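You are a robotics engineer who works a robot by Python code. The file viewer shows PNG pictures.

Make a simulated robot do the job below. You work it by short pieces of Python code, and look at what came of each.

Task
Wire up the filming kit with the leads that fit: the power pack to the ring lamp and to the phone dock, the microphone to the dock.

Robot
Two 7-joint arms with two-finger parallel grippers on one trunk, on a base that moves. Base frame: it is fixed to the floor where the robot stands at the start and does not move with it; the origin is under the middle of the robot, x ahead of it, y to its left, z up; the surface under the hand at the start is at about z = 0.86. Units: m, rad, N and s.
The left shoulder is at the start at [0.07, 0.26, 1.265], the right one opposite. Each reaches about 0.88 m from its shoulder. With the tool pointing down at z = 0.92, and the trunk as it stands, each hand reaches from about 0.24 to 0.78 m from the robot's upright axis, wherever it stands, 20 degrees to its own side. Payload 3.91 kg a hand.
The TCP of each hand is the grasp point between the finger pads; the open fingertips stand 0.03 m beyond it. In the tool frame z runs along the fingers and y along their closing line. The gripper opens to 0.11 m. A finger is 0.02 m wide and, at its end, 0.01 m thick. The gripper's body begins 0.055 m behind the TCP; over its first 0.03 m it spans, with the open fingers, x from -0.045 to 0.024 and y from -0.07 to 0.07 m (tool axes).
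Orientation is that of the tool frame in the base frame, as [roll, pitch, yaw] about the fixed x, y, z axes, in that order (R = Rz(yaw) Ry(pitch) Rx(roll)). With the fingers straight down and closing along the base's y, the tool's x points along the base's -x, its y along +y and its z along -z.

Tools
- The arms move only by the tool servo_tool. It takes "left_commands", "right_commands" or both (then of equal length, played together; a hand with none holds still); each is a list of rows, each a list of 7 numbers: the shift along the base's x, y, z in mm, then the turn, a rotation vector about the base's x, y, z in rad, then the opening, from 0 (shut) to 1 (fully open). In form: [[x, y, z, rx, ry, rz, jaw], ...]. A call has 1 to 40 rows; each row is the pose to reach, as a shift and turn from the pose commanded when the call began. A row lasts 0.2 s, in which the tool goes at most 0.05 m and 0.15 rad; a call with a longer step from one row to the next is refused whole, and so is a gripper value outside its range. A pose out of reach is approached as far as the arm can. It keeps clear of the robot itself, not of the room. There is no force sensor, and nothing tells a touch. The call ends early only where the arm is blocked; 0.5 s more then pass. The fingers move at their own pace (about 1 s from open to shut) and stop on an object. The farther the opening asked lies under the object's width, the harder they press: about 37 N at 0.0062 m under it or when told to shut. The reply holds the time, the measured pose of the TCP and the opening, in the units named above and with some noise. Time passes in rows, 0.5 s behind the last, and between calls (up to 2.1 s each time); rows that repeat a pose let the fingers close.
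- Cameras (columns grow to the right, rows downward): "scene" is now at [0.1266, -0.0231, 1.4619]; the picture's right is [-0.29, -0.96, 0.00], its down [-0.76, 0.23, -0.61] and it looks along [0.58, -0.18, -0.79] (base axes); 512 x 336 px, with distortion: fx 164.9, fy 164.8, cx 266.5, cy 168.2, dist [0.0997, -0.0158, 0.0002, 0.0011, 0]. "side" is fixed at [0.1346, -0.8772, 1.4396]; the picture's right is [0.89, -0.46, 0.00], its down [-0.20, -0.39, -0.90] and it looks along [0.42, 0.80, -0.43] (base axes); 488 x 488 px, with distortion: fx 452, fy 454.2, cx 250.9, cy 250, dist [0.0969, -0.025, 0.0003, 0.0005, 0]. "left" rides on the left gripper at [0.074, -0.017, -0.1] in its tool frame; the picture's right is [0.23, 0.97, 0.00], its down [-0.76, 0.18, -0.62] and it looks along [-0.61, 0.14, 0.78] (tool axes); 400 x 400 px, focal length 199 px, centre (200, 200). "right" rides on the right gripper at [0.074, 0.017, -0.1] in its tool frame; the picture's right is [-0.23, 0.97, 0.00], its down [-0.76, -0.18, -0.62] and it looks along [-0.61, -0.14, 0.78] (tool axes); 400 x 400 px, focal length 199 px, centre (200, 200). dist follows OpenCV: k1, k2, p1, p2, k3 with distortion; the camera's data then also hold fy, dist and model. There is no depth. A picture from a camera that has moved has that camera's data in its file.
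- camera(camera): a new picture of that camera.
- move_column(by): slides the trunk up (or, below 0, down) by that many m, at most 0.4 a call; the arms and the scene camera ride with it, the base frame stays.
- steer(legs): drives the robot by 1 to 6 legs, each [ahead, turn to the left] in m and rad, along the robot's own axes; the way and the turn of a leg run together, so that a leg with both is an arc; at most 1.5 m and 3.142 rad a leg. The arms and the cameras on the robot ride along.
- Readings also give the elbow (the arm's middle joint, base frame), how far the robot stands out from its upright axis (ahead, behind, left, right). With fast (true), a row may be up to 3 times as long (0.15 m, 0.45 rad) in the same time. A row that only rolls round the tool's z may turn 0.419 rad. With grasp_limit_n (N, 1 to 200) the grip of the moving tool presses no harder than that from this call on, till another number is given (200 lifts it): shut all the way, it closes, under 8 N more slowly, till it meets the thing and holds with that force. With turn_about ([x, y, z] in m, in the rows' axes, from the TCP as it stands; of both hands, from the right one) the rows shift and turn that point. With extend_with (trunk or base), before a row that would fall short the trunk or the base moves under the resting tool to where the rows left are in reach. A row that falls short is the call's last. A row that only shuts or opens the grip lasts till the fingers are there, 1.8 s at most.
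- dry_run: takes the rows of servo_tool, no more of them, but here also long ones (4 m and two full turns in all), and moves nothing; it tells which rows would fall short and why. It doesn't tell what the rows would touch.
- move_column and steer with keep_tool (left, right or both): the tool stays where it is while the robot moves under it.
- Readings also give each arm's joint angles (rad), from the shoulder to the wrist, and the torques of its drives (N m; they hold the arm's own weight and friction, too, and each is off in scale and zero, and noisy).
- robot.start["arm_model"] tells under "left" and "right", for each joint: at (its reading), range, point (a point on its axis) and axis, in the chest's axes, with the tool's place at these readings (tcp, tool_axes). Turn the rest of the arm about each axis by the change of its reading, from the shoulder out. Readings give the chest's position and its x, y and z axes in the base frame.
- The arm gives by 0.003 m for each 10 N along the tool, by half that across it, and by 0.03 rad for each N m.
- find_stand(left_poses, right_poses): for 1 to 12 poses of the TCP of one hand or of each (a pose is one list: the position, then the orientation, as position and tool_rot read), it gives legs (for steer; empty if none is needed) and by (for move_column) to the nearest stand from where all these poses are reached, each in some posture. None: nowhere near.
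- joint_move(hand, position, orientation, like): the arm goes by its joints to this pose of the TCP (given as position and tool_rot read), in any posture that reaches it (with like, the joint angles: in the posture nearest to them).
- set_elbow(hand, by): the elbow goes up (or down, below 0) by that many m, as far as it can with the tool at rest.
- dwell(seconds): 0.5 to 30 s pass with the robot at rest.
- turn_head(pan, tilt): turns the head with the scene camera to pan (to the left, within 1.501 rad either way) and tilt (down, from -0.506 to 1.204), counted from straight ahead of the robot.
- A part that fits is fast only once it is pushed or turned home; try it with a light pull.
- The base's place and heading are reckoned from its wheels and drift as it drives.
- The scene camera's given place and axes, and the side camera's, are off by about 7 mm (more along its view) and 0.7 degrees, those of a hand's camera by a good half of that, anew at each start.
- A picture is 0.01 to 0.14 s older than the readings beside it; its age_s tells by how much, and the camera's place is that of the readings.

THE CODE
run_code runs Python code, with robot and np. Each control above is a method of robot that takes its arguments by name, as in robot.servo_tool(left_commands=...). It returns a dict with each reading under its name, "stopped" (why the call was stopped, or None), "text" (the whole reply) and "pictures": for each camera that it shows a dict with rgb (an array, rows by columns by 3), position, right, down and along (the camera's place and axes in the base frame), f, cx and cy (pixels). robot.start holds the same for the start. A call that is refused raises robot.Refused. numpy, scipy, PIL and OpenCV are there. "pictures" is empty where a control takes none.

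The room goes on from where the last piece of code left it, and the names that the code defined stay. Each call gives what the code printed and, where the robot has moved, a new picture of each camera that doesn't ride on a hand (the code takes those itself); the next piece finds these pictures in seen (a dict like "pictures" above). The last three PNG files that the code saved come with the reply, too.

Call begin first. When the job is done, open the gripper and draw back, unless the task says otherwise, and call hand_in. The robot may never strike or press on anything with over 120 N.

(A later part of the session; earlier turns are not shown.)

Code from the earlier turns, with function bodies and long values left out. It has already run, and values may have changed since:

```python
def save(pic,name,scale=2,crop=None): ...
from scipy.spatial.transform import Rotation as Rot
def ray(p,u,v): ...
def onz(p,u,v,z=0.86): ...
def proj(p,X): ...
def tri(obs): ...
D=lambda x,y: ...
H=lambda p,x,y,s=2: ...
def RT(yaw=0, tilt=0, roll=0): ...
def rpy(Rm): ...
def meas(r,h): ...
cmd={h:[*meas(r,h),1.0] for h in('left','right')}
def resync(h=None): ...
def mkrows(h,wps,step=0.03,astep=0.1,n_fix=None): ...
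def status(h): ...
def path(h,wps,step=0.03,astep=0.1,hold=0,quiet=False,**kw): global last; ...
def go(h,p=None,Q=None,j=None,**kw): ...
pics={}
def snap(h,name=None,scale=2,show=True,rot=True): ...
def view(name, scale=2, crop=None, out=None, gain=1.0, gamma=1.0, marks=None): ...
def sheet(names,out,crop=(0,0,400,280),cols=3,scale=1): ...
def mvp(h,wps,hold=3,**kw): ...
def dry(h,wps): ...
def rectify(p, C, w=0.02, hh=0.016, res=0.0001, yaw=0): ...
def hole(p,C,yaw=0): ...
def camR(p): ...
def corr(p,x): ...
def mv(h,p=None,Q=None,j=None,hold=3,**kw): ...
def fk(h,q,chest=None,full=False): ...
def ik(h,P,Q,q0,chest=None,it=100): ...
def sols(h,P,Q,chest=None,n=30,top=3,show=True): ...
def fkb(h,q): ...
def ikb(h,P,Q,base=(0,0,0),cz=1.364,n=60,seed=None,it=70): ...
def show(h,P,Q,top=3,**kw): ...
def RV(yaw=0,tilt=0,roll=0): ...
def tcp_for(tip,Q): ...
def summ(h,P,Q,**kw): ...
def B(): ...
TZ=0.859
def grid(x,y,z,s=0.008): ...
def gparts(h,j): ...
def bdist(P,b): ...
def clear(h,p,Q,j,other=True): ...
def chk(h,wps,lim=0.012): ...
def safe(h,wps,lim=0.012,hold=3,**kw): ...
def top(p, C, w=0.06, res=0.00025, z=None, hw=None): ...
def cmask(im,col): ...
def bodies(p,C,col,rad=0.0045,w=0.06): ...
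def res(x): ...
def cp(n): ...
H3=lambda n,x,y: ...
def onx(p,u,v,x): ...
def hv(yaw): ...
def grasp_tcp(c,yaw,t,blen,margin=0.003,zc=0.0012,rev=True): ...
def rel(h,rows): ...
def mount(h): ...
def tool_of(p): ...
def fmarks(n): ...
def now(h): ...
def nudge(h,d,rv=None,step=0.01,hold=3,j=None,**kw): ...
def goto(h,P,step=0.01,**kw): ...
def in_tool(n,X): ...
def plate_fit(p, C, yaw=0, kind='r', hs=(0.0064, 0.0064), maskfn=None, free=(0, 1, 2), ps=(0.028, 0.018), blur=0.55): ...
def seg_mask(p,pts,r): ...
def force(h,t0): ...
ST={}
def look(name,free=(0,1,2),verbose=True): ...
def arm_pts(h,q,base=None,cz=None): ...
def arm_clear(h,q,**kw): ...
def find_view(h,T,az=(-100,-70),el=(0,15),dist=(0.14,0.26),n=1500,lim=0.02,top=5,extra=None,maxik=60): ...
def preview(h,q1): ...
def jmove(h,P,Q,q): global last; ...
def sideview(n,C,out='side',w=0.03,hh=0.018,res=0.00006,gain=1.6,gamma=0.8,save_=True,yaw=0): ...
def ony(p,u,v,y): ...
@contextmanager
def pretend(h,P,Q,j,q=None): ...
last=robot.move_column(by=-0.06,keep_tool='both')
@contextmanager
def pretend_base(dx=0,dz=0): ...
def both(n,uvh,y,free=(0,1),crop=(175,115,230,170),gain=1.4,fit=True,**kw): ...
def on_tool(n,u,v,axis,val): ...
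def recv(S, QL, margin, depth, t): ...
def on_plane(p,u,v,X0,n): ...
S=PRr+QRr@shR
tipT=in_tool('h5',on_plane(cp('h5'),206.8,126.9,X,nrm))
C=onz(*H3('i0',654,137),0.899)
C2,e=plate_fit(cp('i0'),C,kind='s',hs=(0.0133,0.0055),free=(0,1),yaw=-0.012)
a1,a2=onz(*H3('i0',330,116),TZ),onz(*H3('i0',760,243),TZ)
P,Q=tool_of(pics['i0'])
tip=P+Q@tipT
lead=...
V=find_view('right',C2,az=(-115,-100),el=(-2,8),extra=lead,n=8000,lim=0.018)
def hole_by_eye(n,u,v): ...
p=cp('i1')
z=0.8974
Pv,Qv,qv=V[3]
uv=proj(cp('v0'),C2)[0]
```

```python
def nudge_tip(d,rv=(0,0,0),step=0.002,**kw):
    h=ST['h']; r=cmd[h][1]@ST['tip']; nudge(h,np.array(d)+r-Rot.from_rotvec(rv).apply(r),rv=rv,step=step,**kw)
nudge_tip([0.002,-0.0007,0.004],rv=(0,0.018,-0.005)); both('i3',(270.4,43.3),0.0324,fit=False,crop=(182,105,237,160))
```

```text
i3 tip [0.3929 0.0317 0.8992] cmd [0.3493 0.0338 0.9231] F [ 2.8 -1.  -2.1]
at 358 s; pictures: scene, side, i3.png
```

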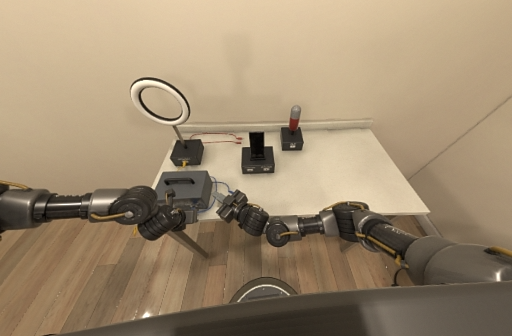

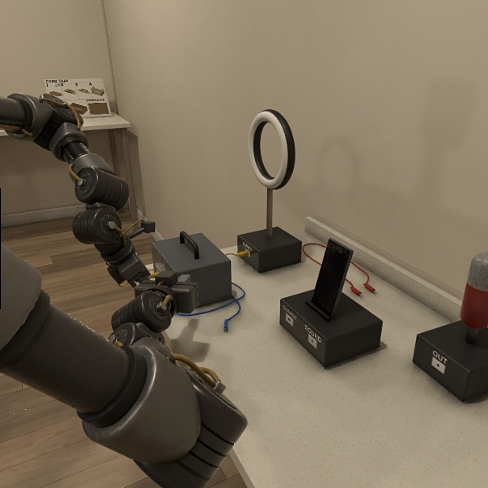

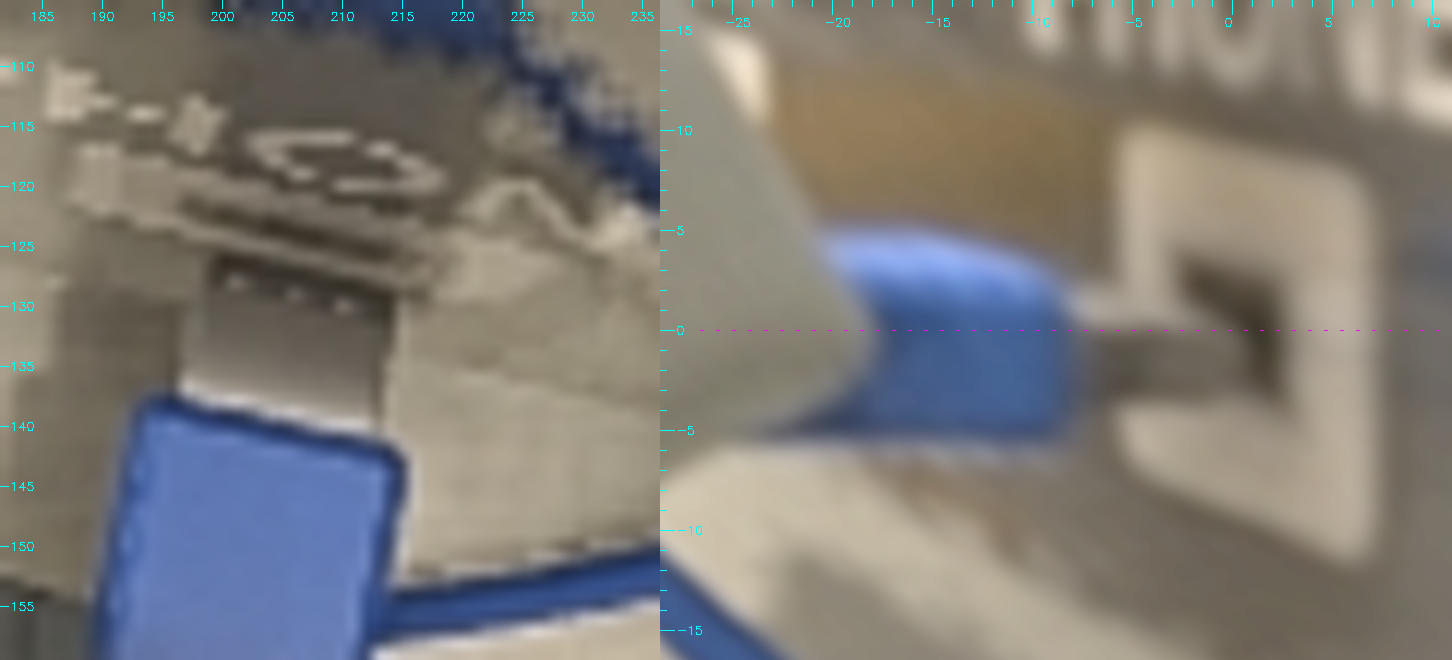

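```python
nudge_tip([0.001,0.0001,0.0005]); ST['t0']=np.array(last['left_joint torques'])
nudge_tip([0.003,0,0],step=0.001); both('i4',(270.4,43.3),0.0324,fit=False,crop=(182,105,237,160))
nudge_tip([0.003,0,0],step=0.001); both('i5',(270.4,43.3),0.0324,fit=False,crop=(182,105,237,160))
```

```text
i4 tip [0.3954 0.0329 0.9012] cmd [0.3533 0.0339 0.9236] F [ 2.  -0.5 -0.4]
i5 tip [0.3959 0.0326 0.9006] cmd [0.3563 0.0339 0.9236] F [ 5.7 -0.4 -1.2]
at 362 s; pictures: scene, side, i4.png, i5.png
```

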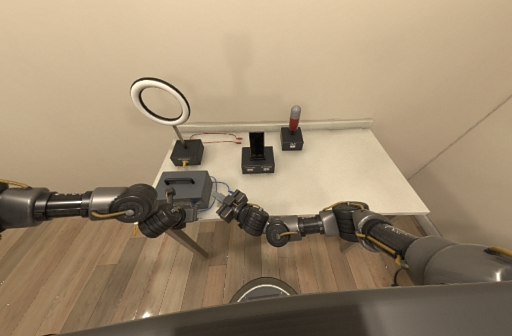

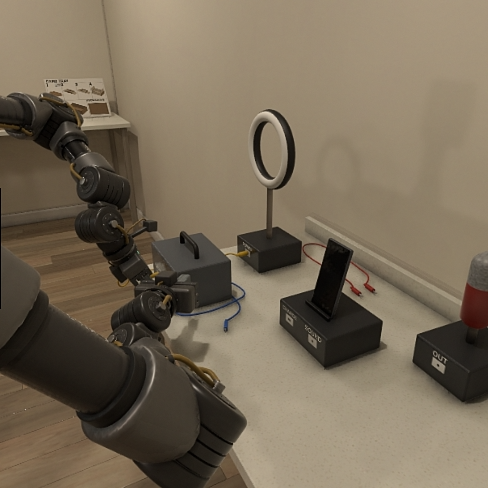

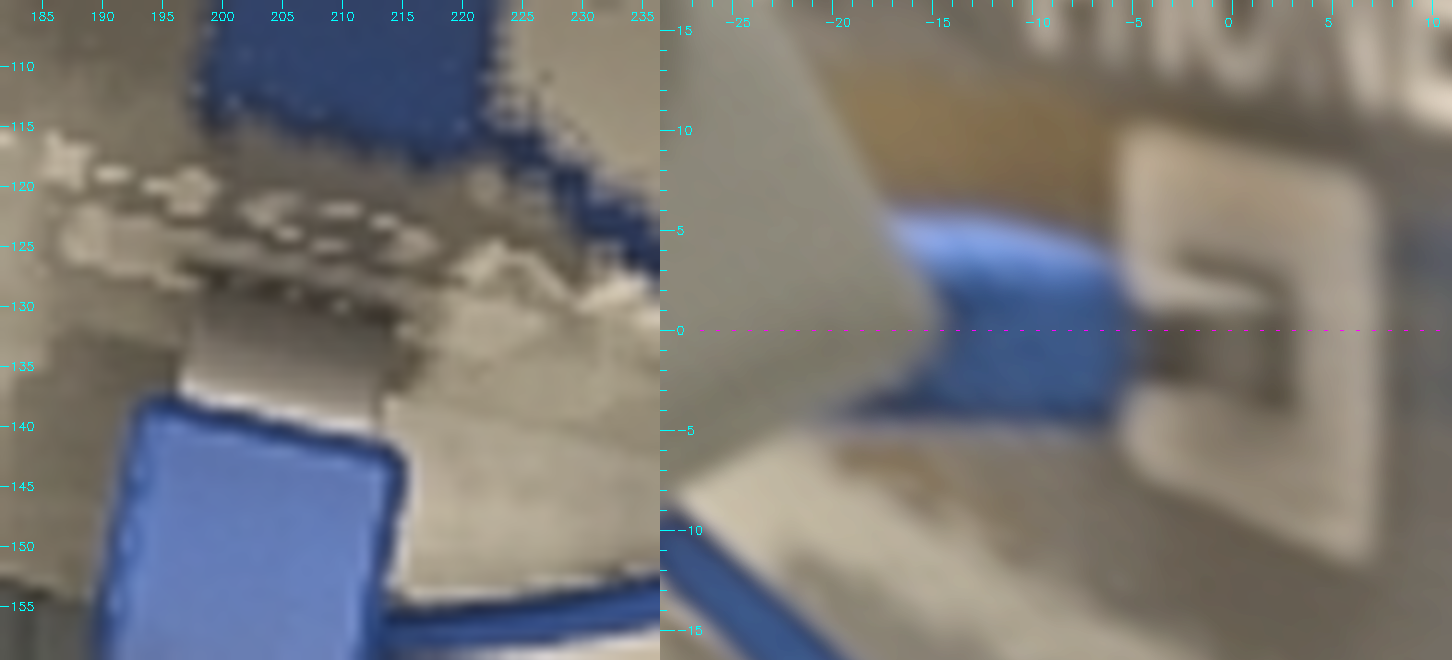

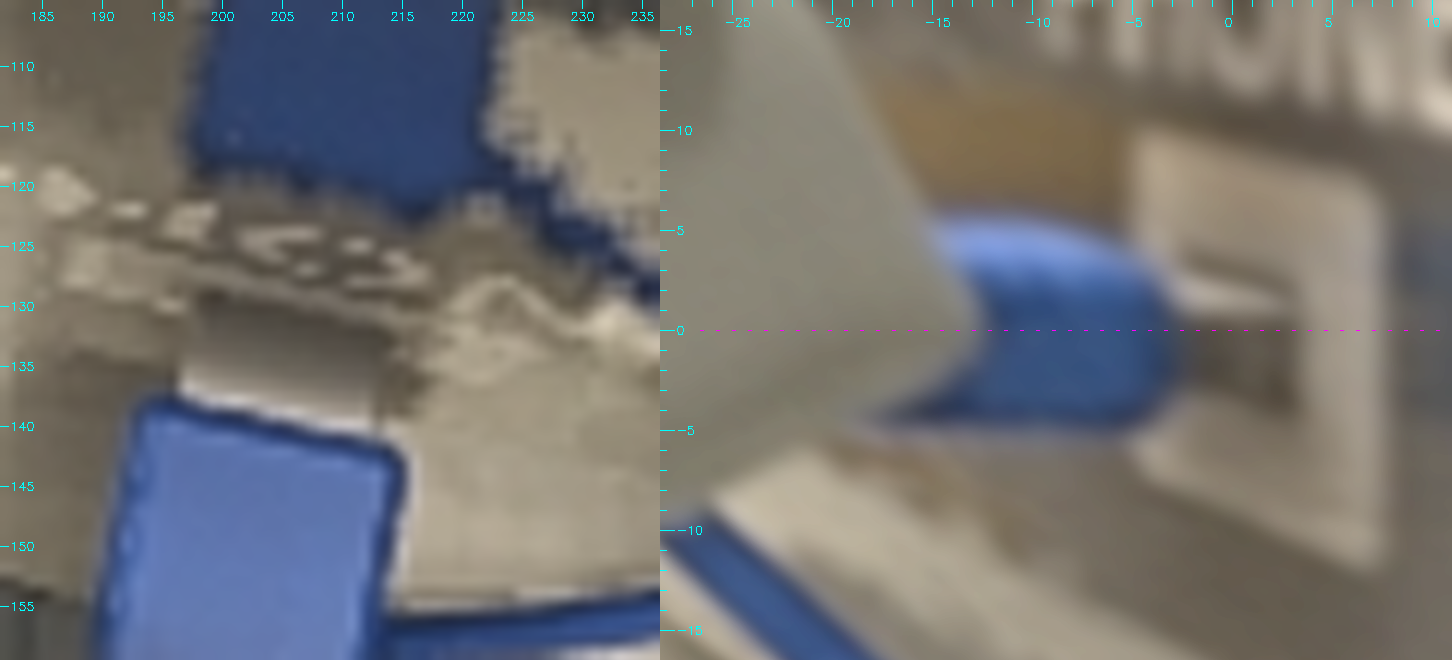

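```python
nudge_tip([0.003,0,-0.0001],step=0.001); both('i6',(270.4,43.3),0.0324,fit=False,crop=(182,105,237,160))
nudge_tip([0.003,0,0],step=0.001); both('i7',(270.4,43.3),0.0324,fit=False,crop=(182,105,237,160))
```

```text
i6 tip [0.3979 0.034  0.901 ] cmd [0.3593 0.0339 0.9235] F [ 7.9 -1.7 -1.4]
i7 tip [0.3991 0.0328 0.9004] cmd [0.3623 0.0339 0.9235] F [11.8 -0.8 -2.3]
at 364 s; pictures: scene, side, i6.png, i7.png
```

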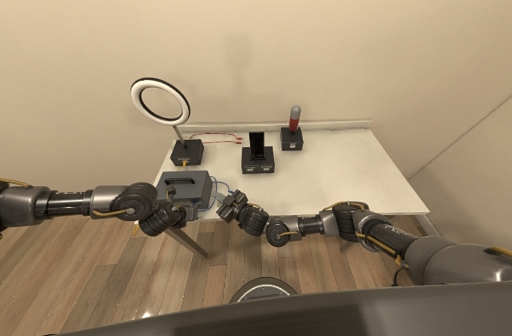

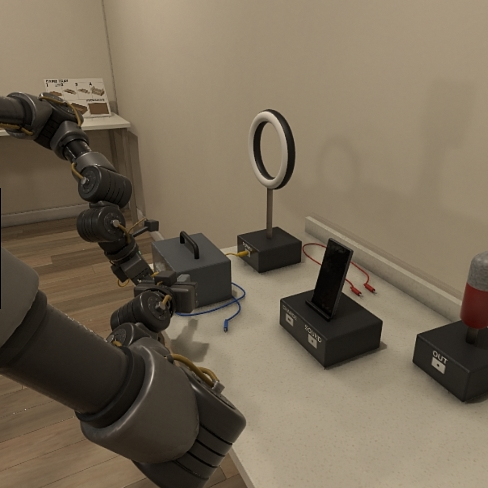

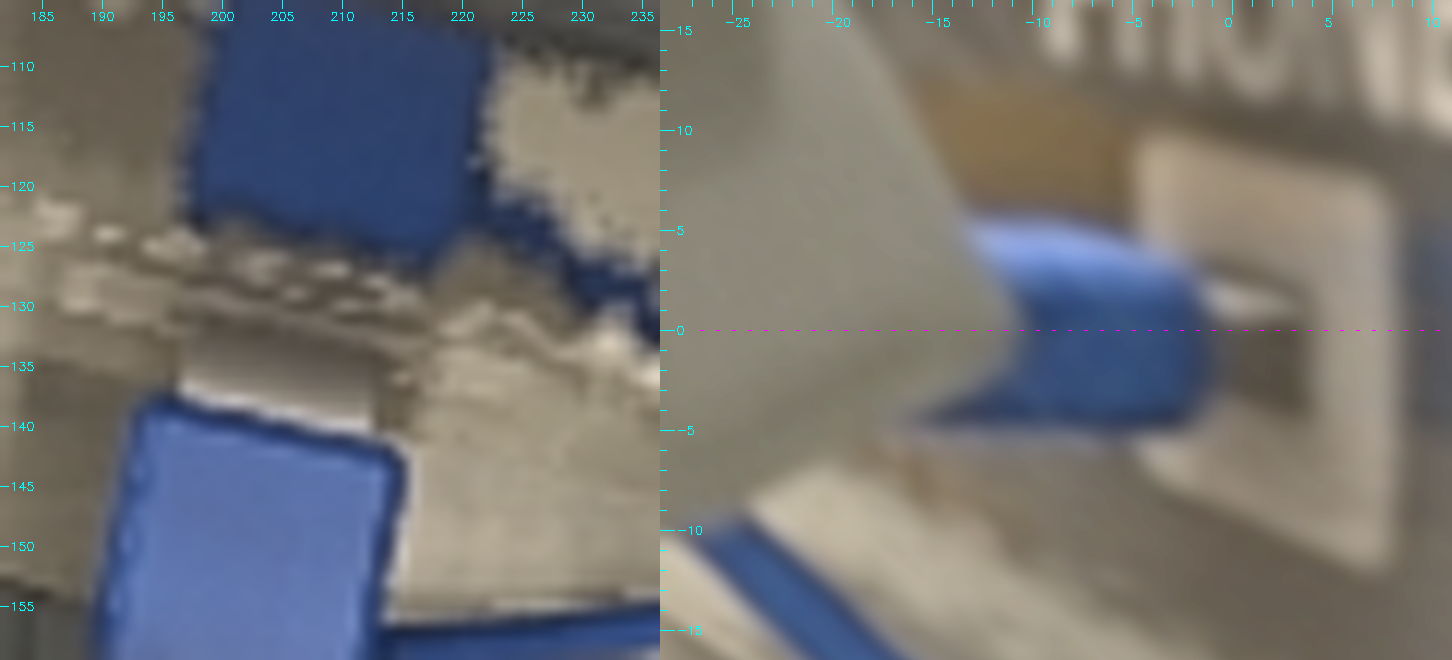

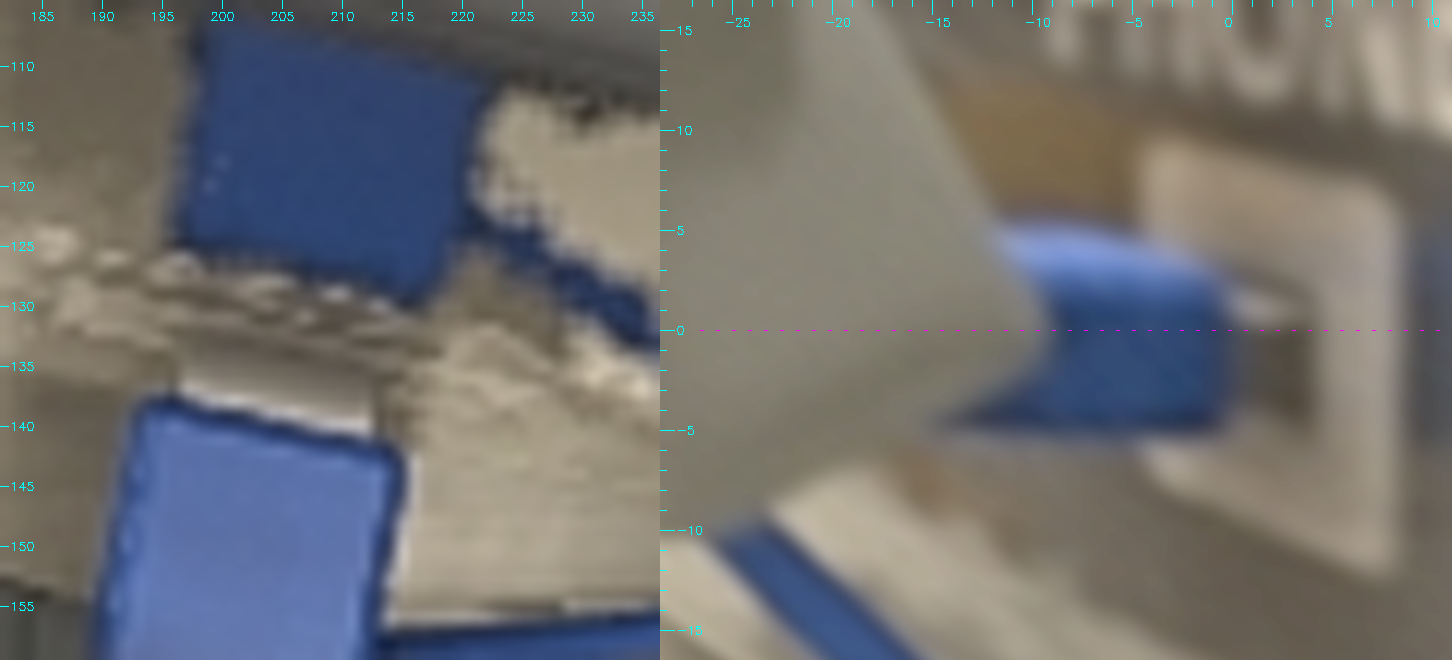

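```python
nudge_tip([0.002,0,0],step=0.001); both('i8',(270.4,43.3),0.0324,fit=False,crop=(182,105,237,160))
nudge_tip([0.002,0,0],step=0.001); both('i9',(270.4,43.3),0.0324,fit=False,crop=(182,105,237,160))
```

```text
i8 tip [0.4035 0.033  0.9006] cmd [0.3643 0.0339 0.9235] F [8.9 0.1 2. ]
i9 tip [0.4038 0.0329 0.9009] cmd [0.3663 0.0339 0.9235] F [13.  -0.3 -0.2]
at 367 s; pictures: scene, side, i8.png, i9.png
```

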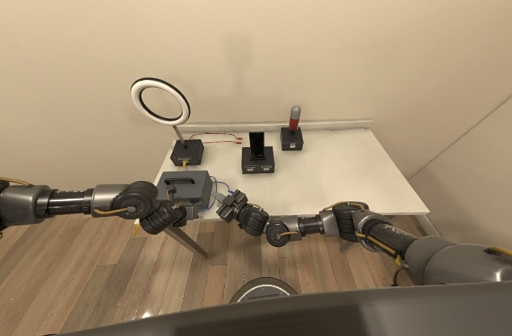

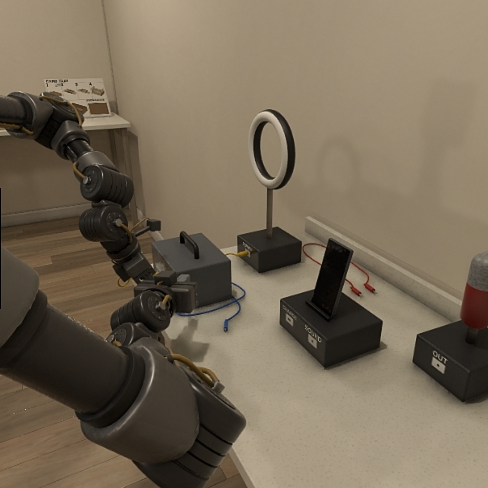

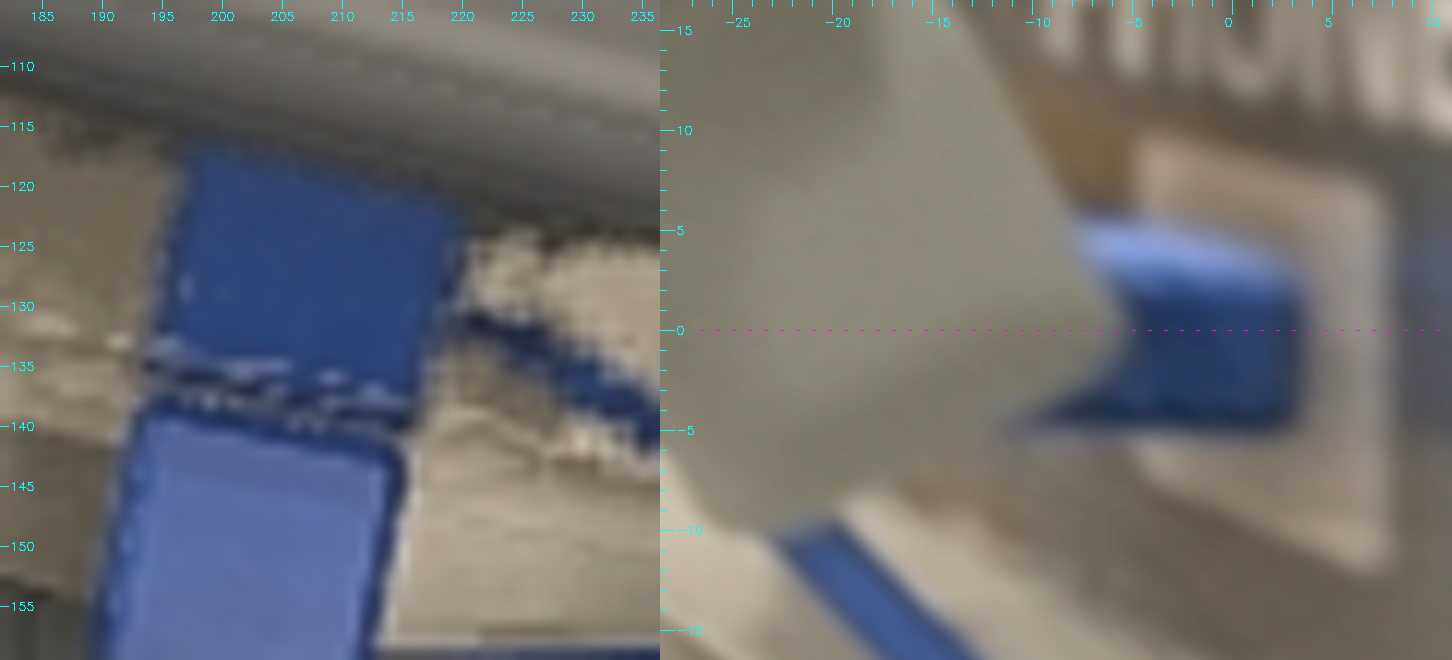

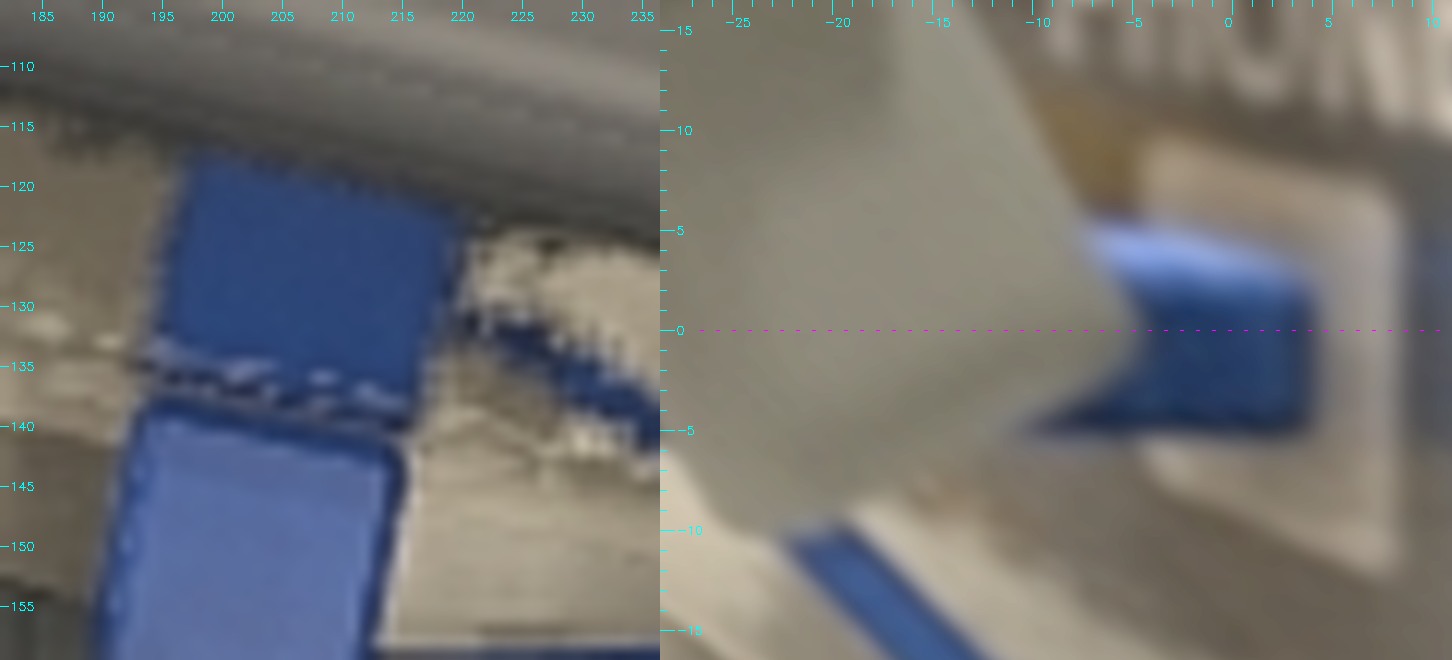

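```python
nudge('left',[-0.006,0,0],step=0.002); print(force('left',ST['t0']))
nudge('left',[-0.002,0,0],step=0.001); both('i10',(270.4,43.3),0.0324,fit=False,crop=(182,105,237,160))
nudge('left',[0.004,0,0],step=0.001); nudge('left',[-0.0018,0,0],step=0.001); print(force('left',ST['t0']))
go('left',None,None,0.25,hold=2,quiet=True)
nudge('left',[-0.010,0,0.045],step=0.006); snap('left','j0',show=False); snap('right','j0v',show=False)
view('j0',4,(80,60,330,250)); view('j0v',8,(240,0,380,100),gain=1.3,gamma=0.8)
```

```text
[1.5588 0.6143 3.0914]
i10 tip [0.403  0.0327 0.9013] cmd [0.3583 0.0339 0.9235] F [-3.1  0.6  1.4]
[ 0.8169 -2.583  -0.3117]
at 375 s; pictures: scene, side, i10.png, j0.png, j0v.png
```

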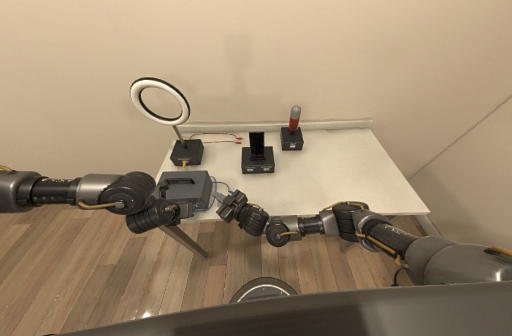

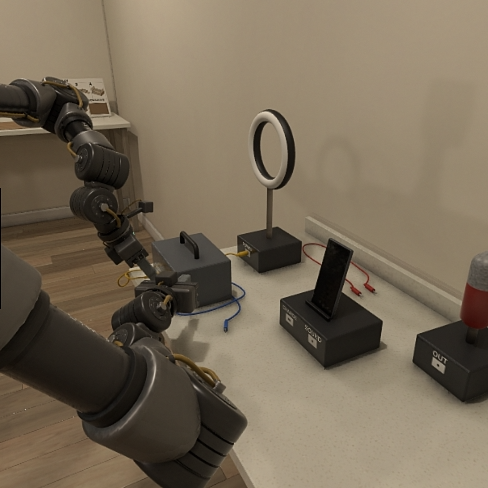

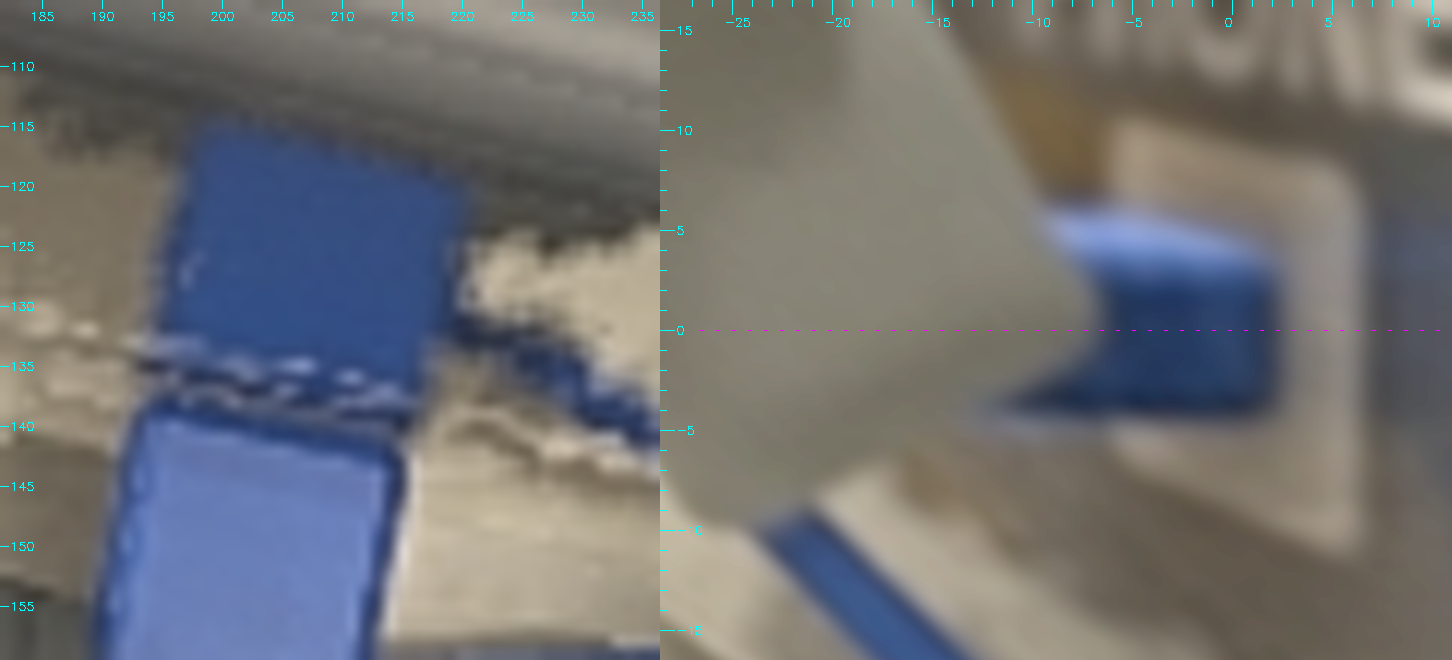

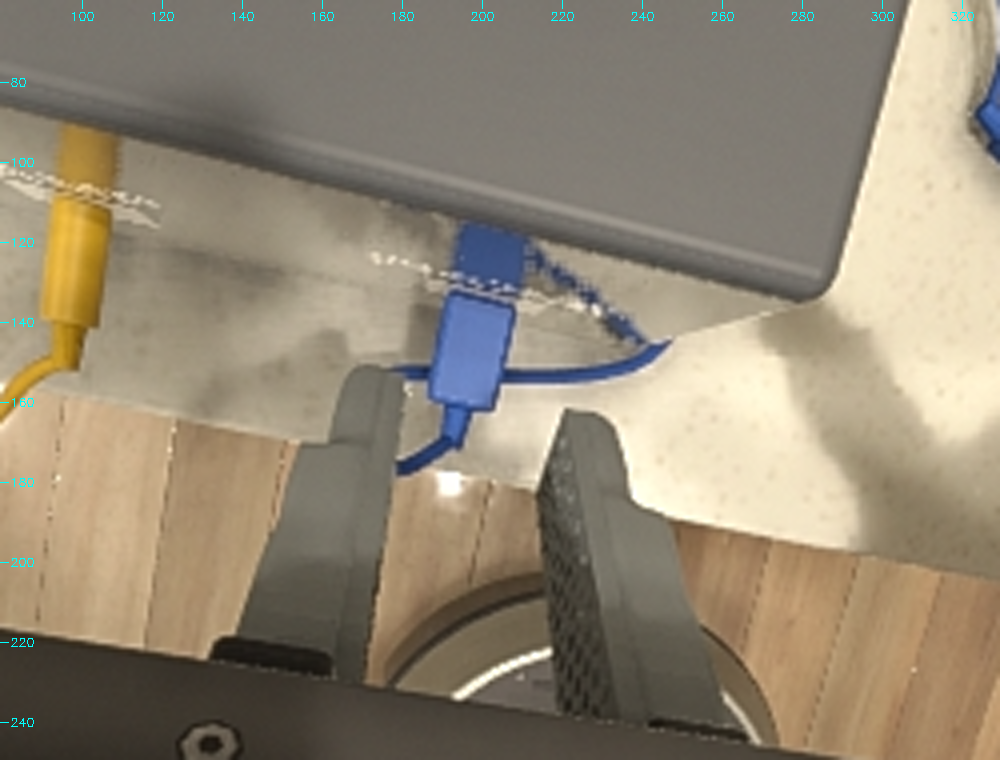

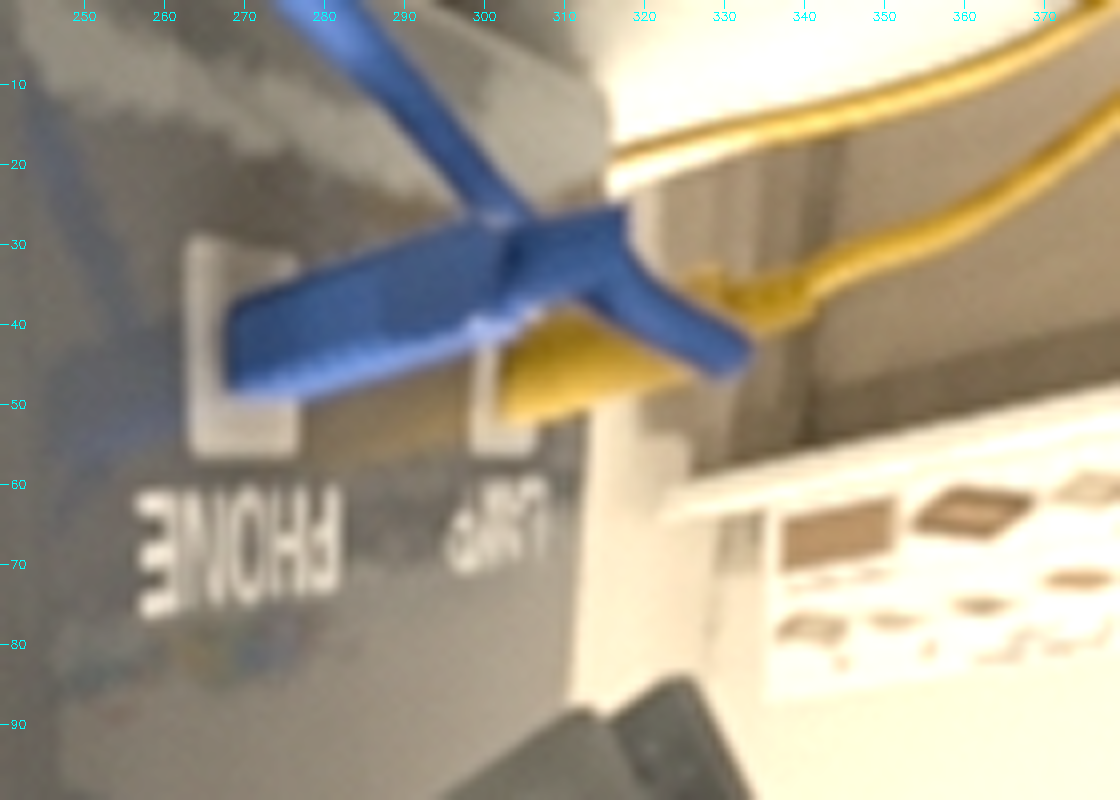

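```python
safe('right',[(Pv+[0,-0.05,0.05],Qv),([0.42,-0.33,1.06],Qv),([0.46,-0.50,1.08],Qv)],lim=0.02,hold=0)
safe('left',[([0.335,0.03,1.04],RV(0,25)),([0.40,-0.04,1.08],RV(0,20)),([0.48,-0.07,1.04],RV(0,15),1.0)],lim=0.012)
snap('left','b4',show=False); view('b4',3,(0,0,400,270))
safe('left',[([0.455,-0.115,0.95],RV(0,20),0.6)],lim=0.012)
snap('left','b5',show=False); view('b5',8,(130,100,270,210))
```

```text
clear mm: [(48.1, 'cam/table'), (51.5, 'body/otherhand'), (56.9, 'fing/pack')]
dry: every row is in reach
right p=[ 0.4588 -0.5004  1.082 ] err_mm=[-1.2 -0.4  2. ] rot_err=[-0.005  0.003 -0.002] gap=0.0 q=[0.99, 1.175, -1.71, 1.96, 0.332, 0.077, 1.045] elbow=[0.1563, -0.8428, 1.2604]
clear mm: [(23.1, 'fing/pack'), (25.1, 'fing/handle'), (88.8, 'body/handle')]
dry: every row is in reach
left p=[ 0.4795 -0.0707  1.0409] err_mm=[-0.5 -0.7  0.9] rot_err=[ 0.006 -0.002  0.003] gap=0.1101 q=[1.676, 0.382, -1.965, 1.752, -1.145, -0.223, -0.25] elbow=[0.342, 0.1344, 1.3835]
clear mm: [(26.6, 'fing/pack'), (33.6, 'body/pack'), (51.4, 'fing/handle')]
dry: every row is in reach
left p=[ 0.4557 -0.1151  0.9495] err_mm=[ 0.7 -0.1 -0.5] rot_err=[0.003 0.001 0.002] gap=0.0657 q=[1.477, 0.267, -2.028, 1.714, -1.042, -0.501, -0.188] elbow=[0.3527, 0.0924, 1.3117]
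at 383 s; pictures: scene, side, b4.png, b5.png
```

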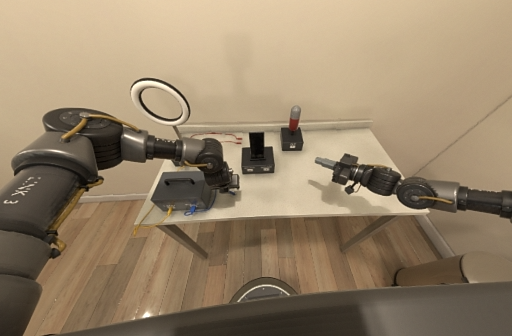

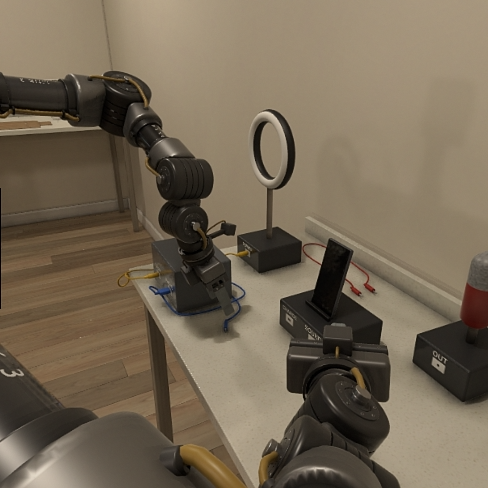

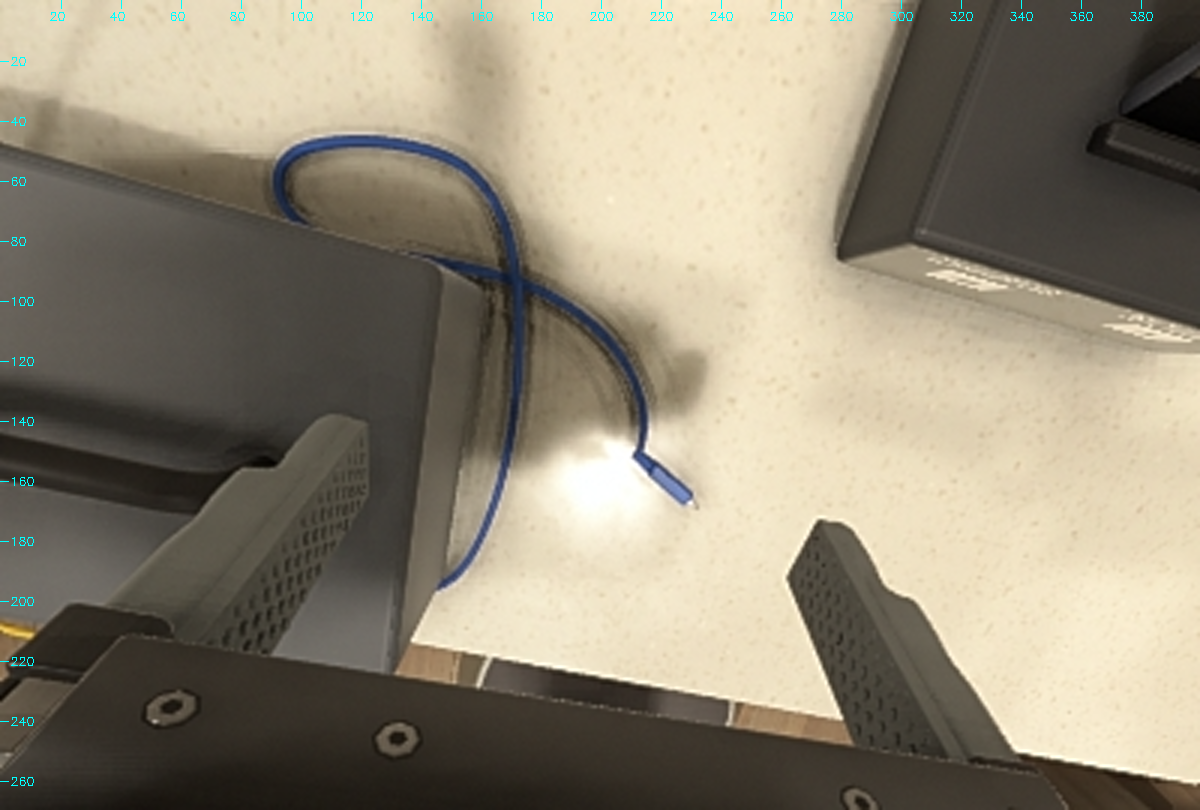

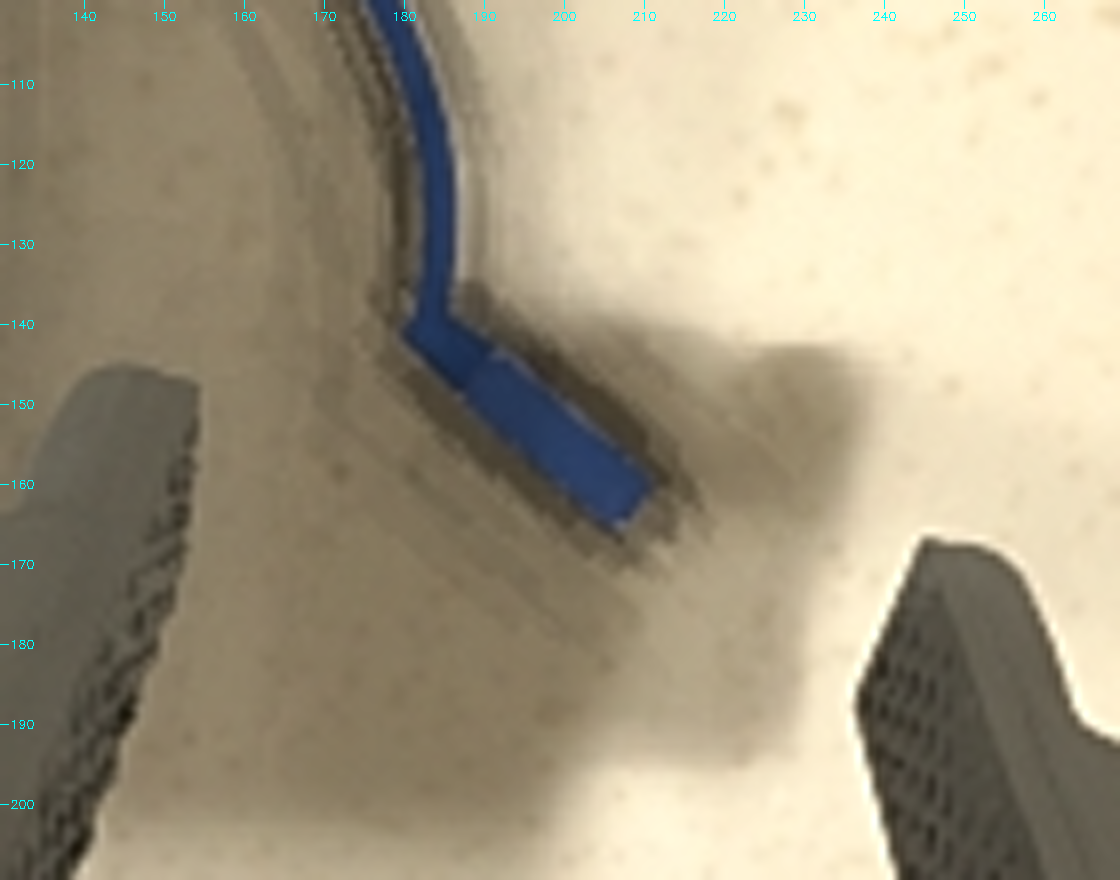

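```python
p=cp('b5'); a,b=onz(p,190,146,0.8713),onz(p,208.6,163,0.8713); hC=np.degrees(np.arctan2(*(b-a)[1::-1])); print(a,b,hC)
safe('left',[([0.45,-0.10,1.06],RV(0,20)),([0.42,0.10,1.13],RV(0,25))],hold=0)
for t in (0,-10,-20):
    Qp=RV(hC,t); Pp=tcp_for([*(b+hv(hC)*0.004)[:2],TZ+0.002],Qp); o=show('right',Pp,Qp,**B()); print(t,[(round(d,3),x,y) for d,x,y in clear('right',Pp,Qp,0.25)[:3]])
```

```text
[ 0.4756 -0.1077  0.8713] [ 0.4632 -0.1293  0.8713] -119.86917390529979
clear mm: [(42.5, 'fing/pack'), (46.1, 'body/pack'), (53.2, 'fing/handle')]
dry: every row is in reach
left p=[0.4198 0.0998 1.1308] err_mm=[-0.2 -0.2  0.8] rot_err=[0.002 0.002 0.002] gap=0.0657 q=[1.885, 0.948, -1.962, 2.187, -1.189, -0.33, -0.414] elbow=[0.2101, 0.3066, 1.4263]
right [ 0.4612 -0.1328  0.891 ] NONE
0 [(np.float64(0.002), 'fing', 'table'), (np.float64(0.04), 'body', 'pack'), (np.float64(0.041), 'back', 'pack')]
right [ 0.4586 -0.1373  0.8905] 
    0.14 [ 1.03 -0.26 -1.22  0.68 -1.19 -0.64  1.2 ] [ 0.31 -0.38  1.19]
    0.12 [ 1.23 -0.28 -1.83  0.78 -1.05 -0.12  1.62] [ 0.33 -0.37  1.24]
    0.11 [ 0.77 -0.3  -0.59  0.78 -1.04 -1.25  0.67] [ 0.26 -0.38  1.12]
-10 [(np.float64(0.0), 'fing', 'table'), (np.float64(0.053), 'body', 'pack'), (np.float64(0.054), 'body', 'dock')]
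right [ 0.4561 -0.1417  0.8892] 
    0.31 [ 1.05 -0.09 -1.47  1.03 -1.01 -0.49  1.41] [ 0.33 -0.44  1.18]
    0.23 [ 0.7  -0.17 -0.7   1.02 -1.05 -1.08  0.76] [ 0.25 -0.42  1.09]
    0.10 [ 0.48 -0.3  -0.4   1.15 -0.59 -1.37  0.06] [ 0.19 -0.38  1.06]
-20 [(np.float64(-0.001), 'fing', 'table'), (np.float64(0.059), 'body', 'dock'), (np.float64(0.067), 'body', 'pack')]
at 386 s; pictures: scene, side
```

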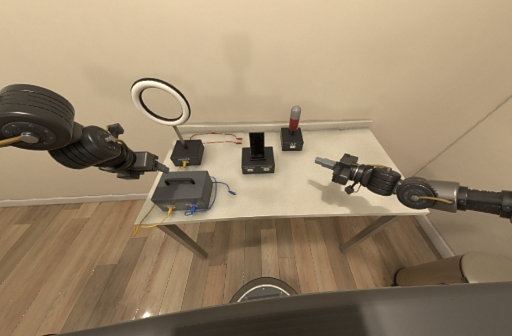

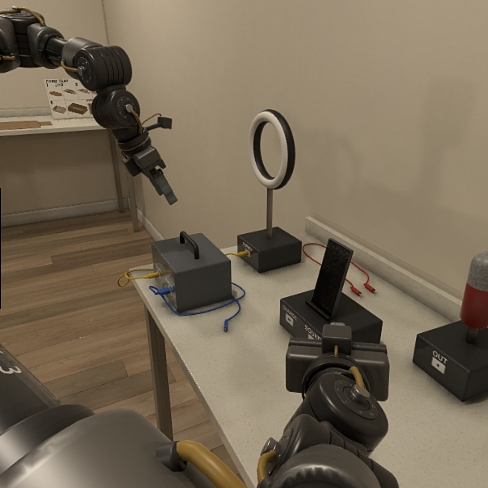

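```python
Qp=RV(hC,-18); shC=b.copy()
def hold_pose(sh,hd,Qp,ov=0.006,zc=0.0013):
    rear=np.array([*(sh-hv(hd)*ov)[:2],TZ+zc+0.02*np.sin(np.radians(18))])   # finger's rear tip corner
    return rear+0.01*Qp[:,0]-0.03*Qp[:,2]
Pp=hold_pose(shC,hC,Qp)
safe('right',[([0.45,-0.36,1.05],RV(-90,-10,20),0.25),(Pp+[0,-0.04,0.09],Qp),(Pp+[0,0,0.025],Qp)],lim=0.02); print(arm_clear('right',last['right_joint angles']))
snap('right','r0',show=False); view('r0',8,(130,110,270,220),gain=1.3)
```

```text
clear mm: [(26.3, 'fing/table'), (66.7, 'body/pack'), (75.0, 'body/phone')]
dry: every row is in reach
right p=[ 0.456  -0.1426  0.9178] err_mm=[-0.8 -2.2  0.9] rot_err=[0.001 0.001 0.003] gap=0.028 q=[1.302, -0.12, -1.843, 1.14, -0.932, -0.213, 1.768] elbow=[0.3558, -0.4285, 1.2532]
(np.float64(0.1183982474368688), 'phone')
at 391 s; pictures: scene, side, r0.png
```

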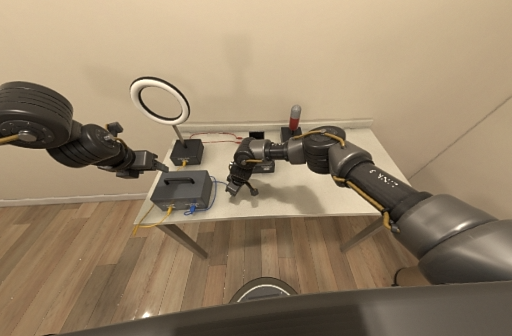

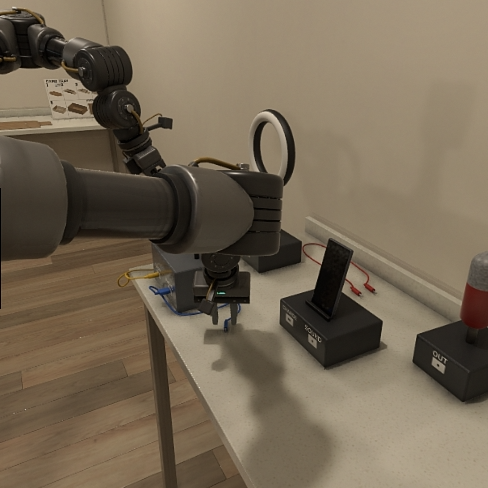

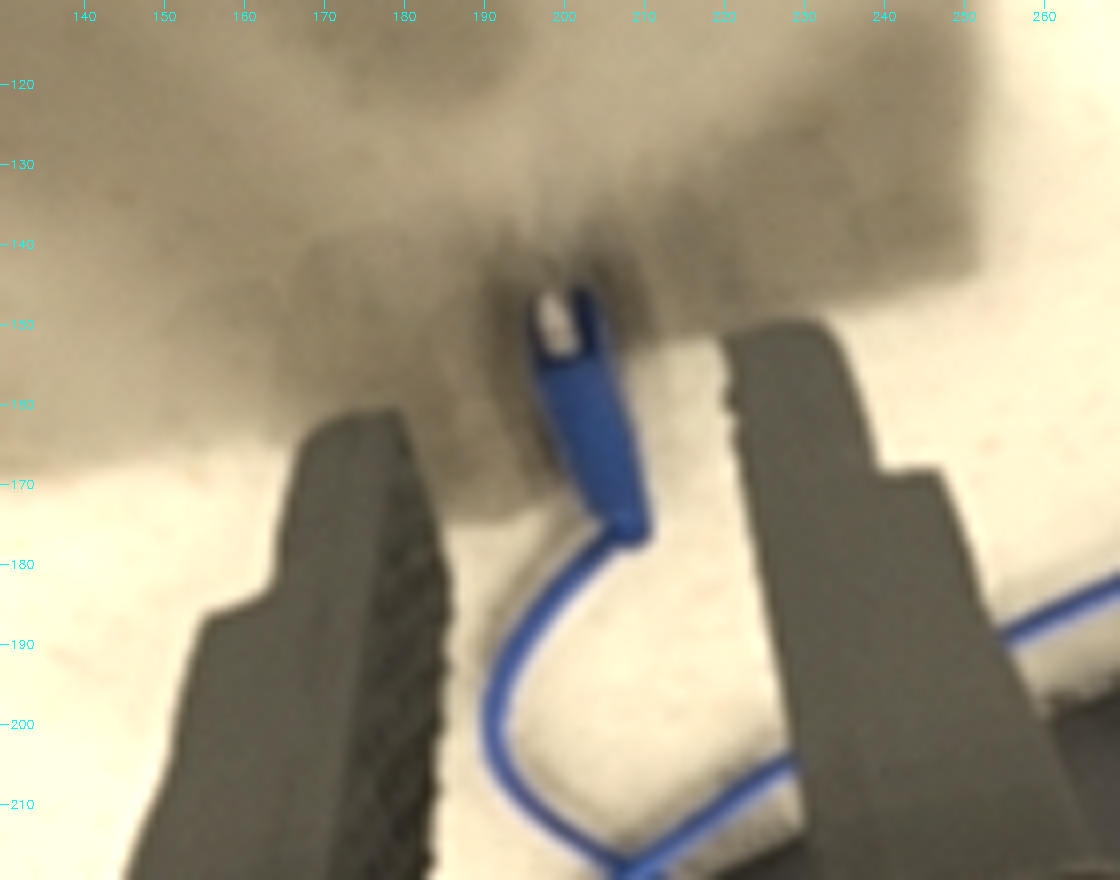

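```python
print(onz(cp('r0'),200.8,155,0.8713),onz(cp('r0'),206.5,174,0.8713),tri([(cp('r0'),200.8,155),(cp('b5'),208.6,163)]))
goto('right',Pp+[0,0,0.006],step=0.006); goto('right',Pp,step=0.002)
snap('right','r1',show=False); view('r1',8,(130,110,270,220),gain=1.3)
P,Q=tool_of(pics['r1']); print(proj(cp('r1'),shC))
save(snap('side'),'a.png',12,(195,295,265,350))
```

```text
[ 0.464  -0.1276  0.8713] [ 0.4763 -0.1059  0.8713] (array([ 0.4632, -0.129 ,  0.8729]), [array([-0.2,  0. ]), array([-0.2,  0.1])])
at [ 0.4569 -0.141   0.8978] err mm [ 0.1 -0.6 -0.2] tq [22.7, -1.16, 5.89, 0.01, 0.37, 0.04, 0.25]
at [ 0.4566 -0.1396  0.8927] err mm [-0.3  0.8  0.8] tq [22.34, -1.68, 5.49, 0.35, 0.15, 0.22, 0.29]
[[202.2229 177.1108]]
at 394 s; pictures: scene, side, r1.png, a.png
```

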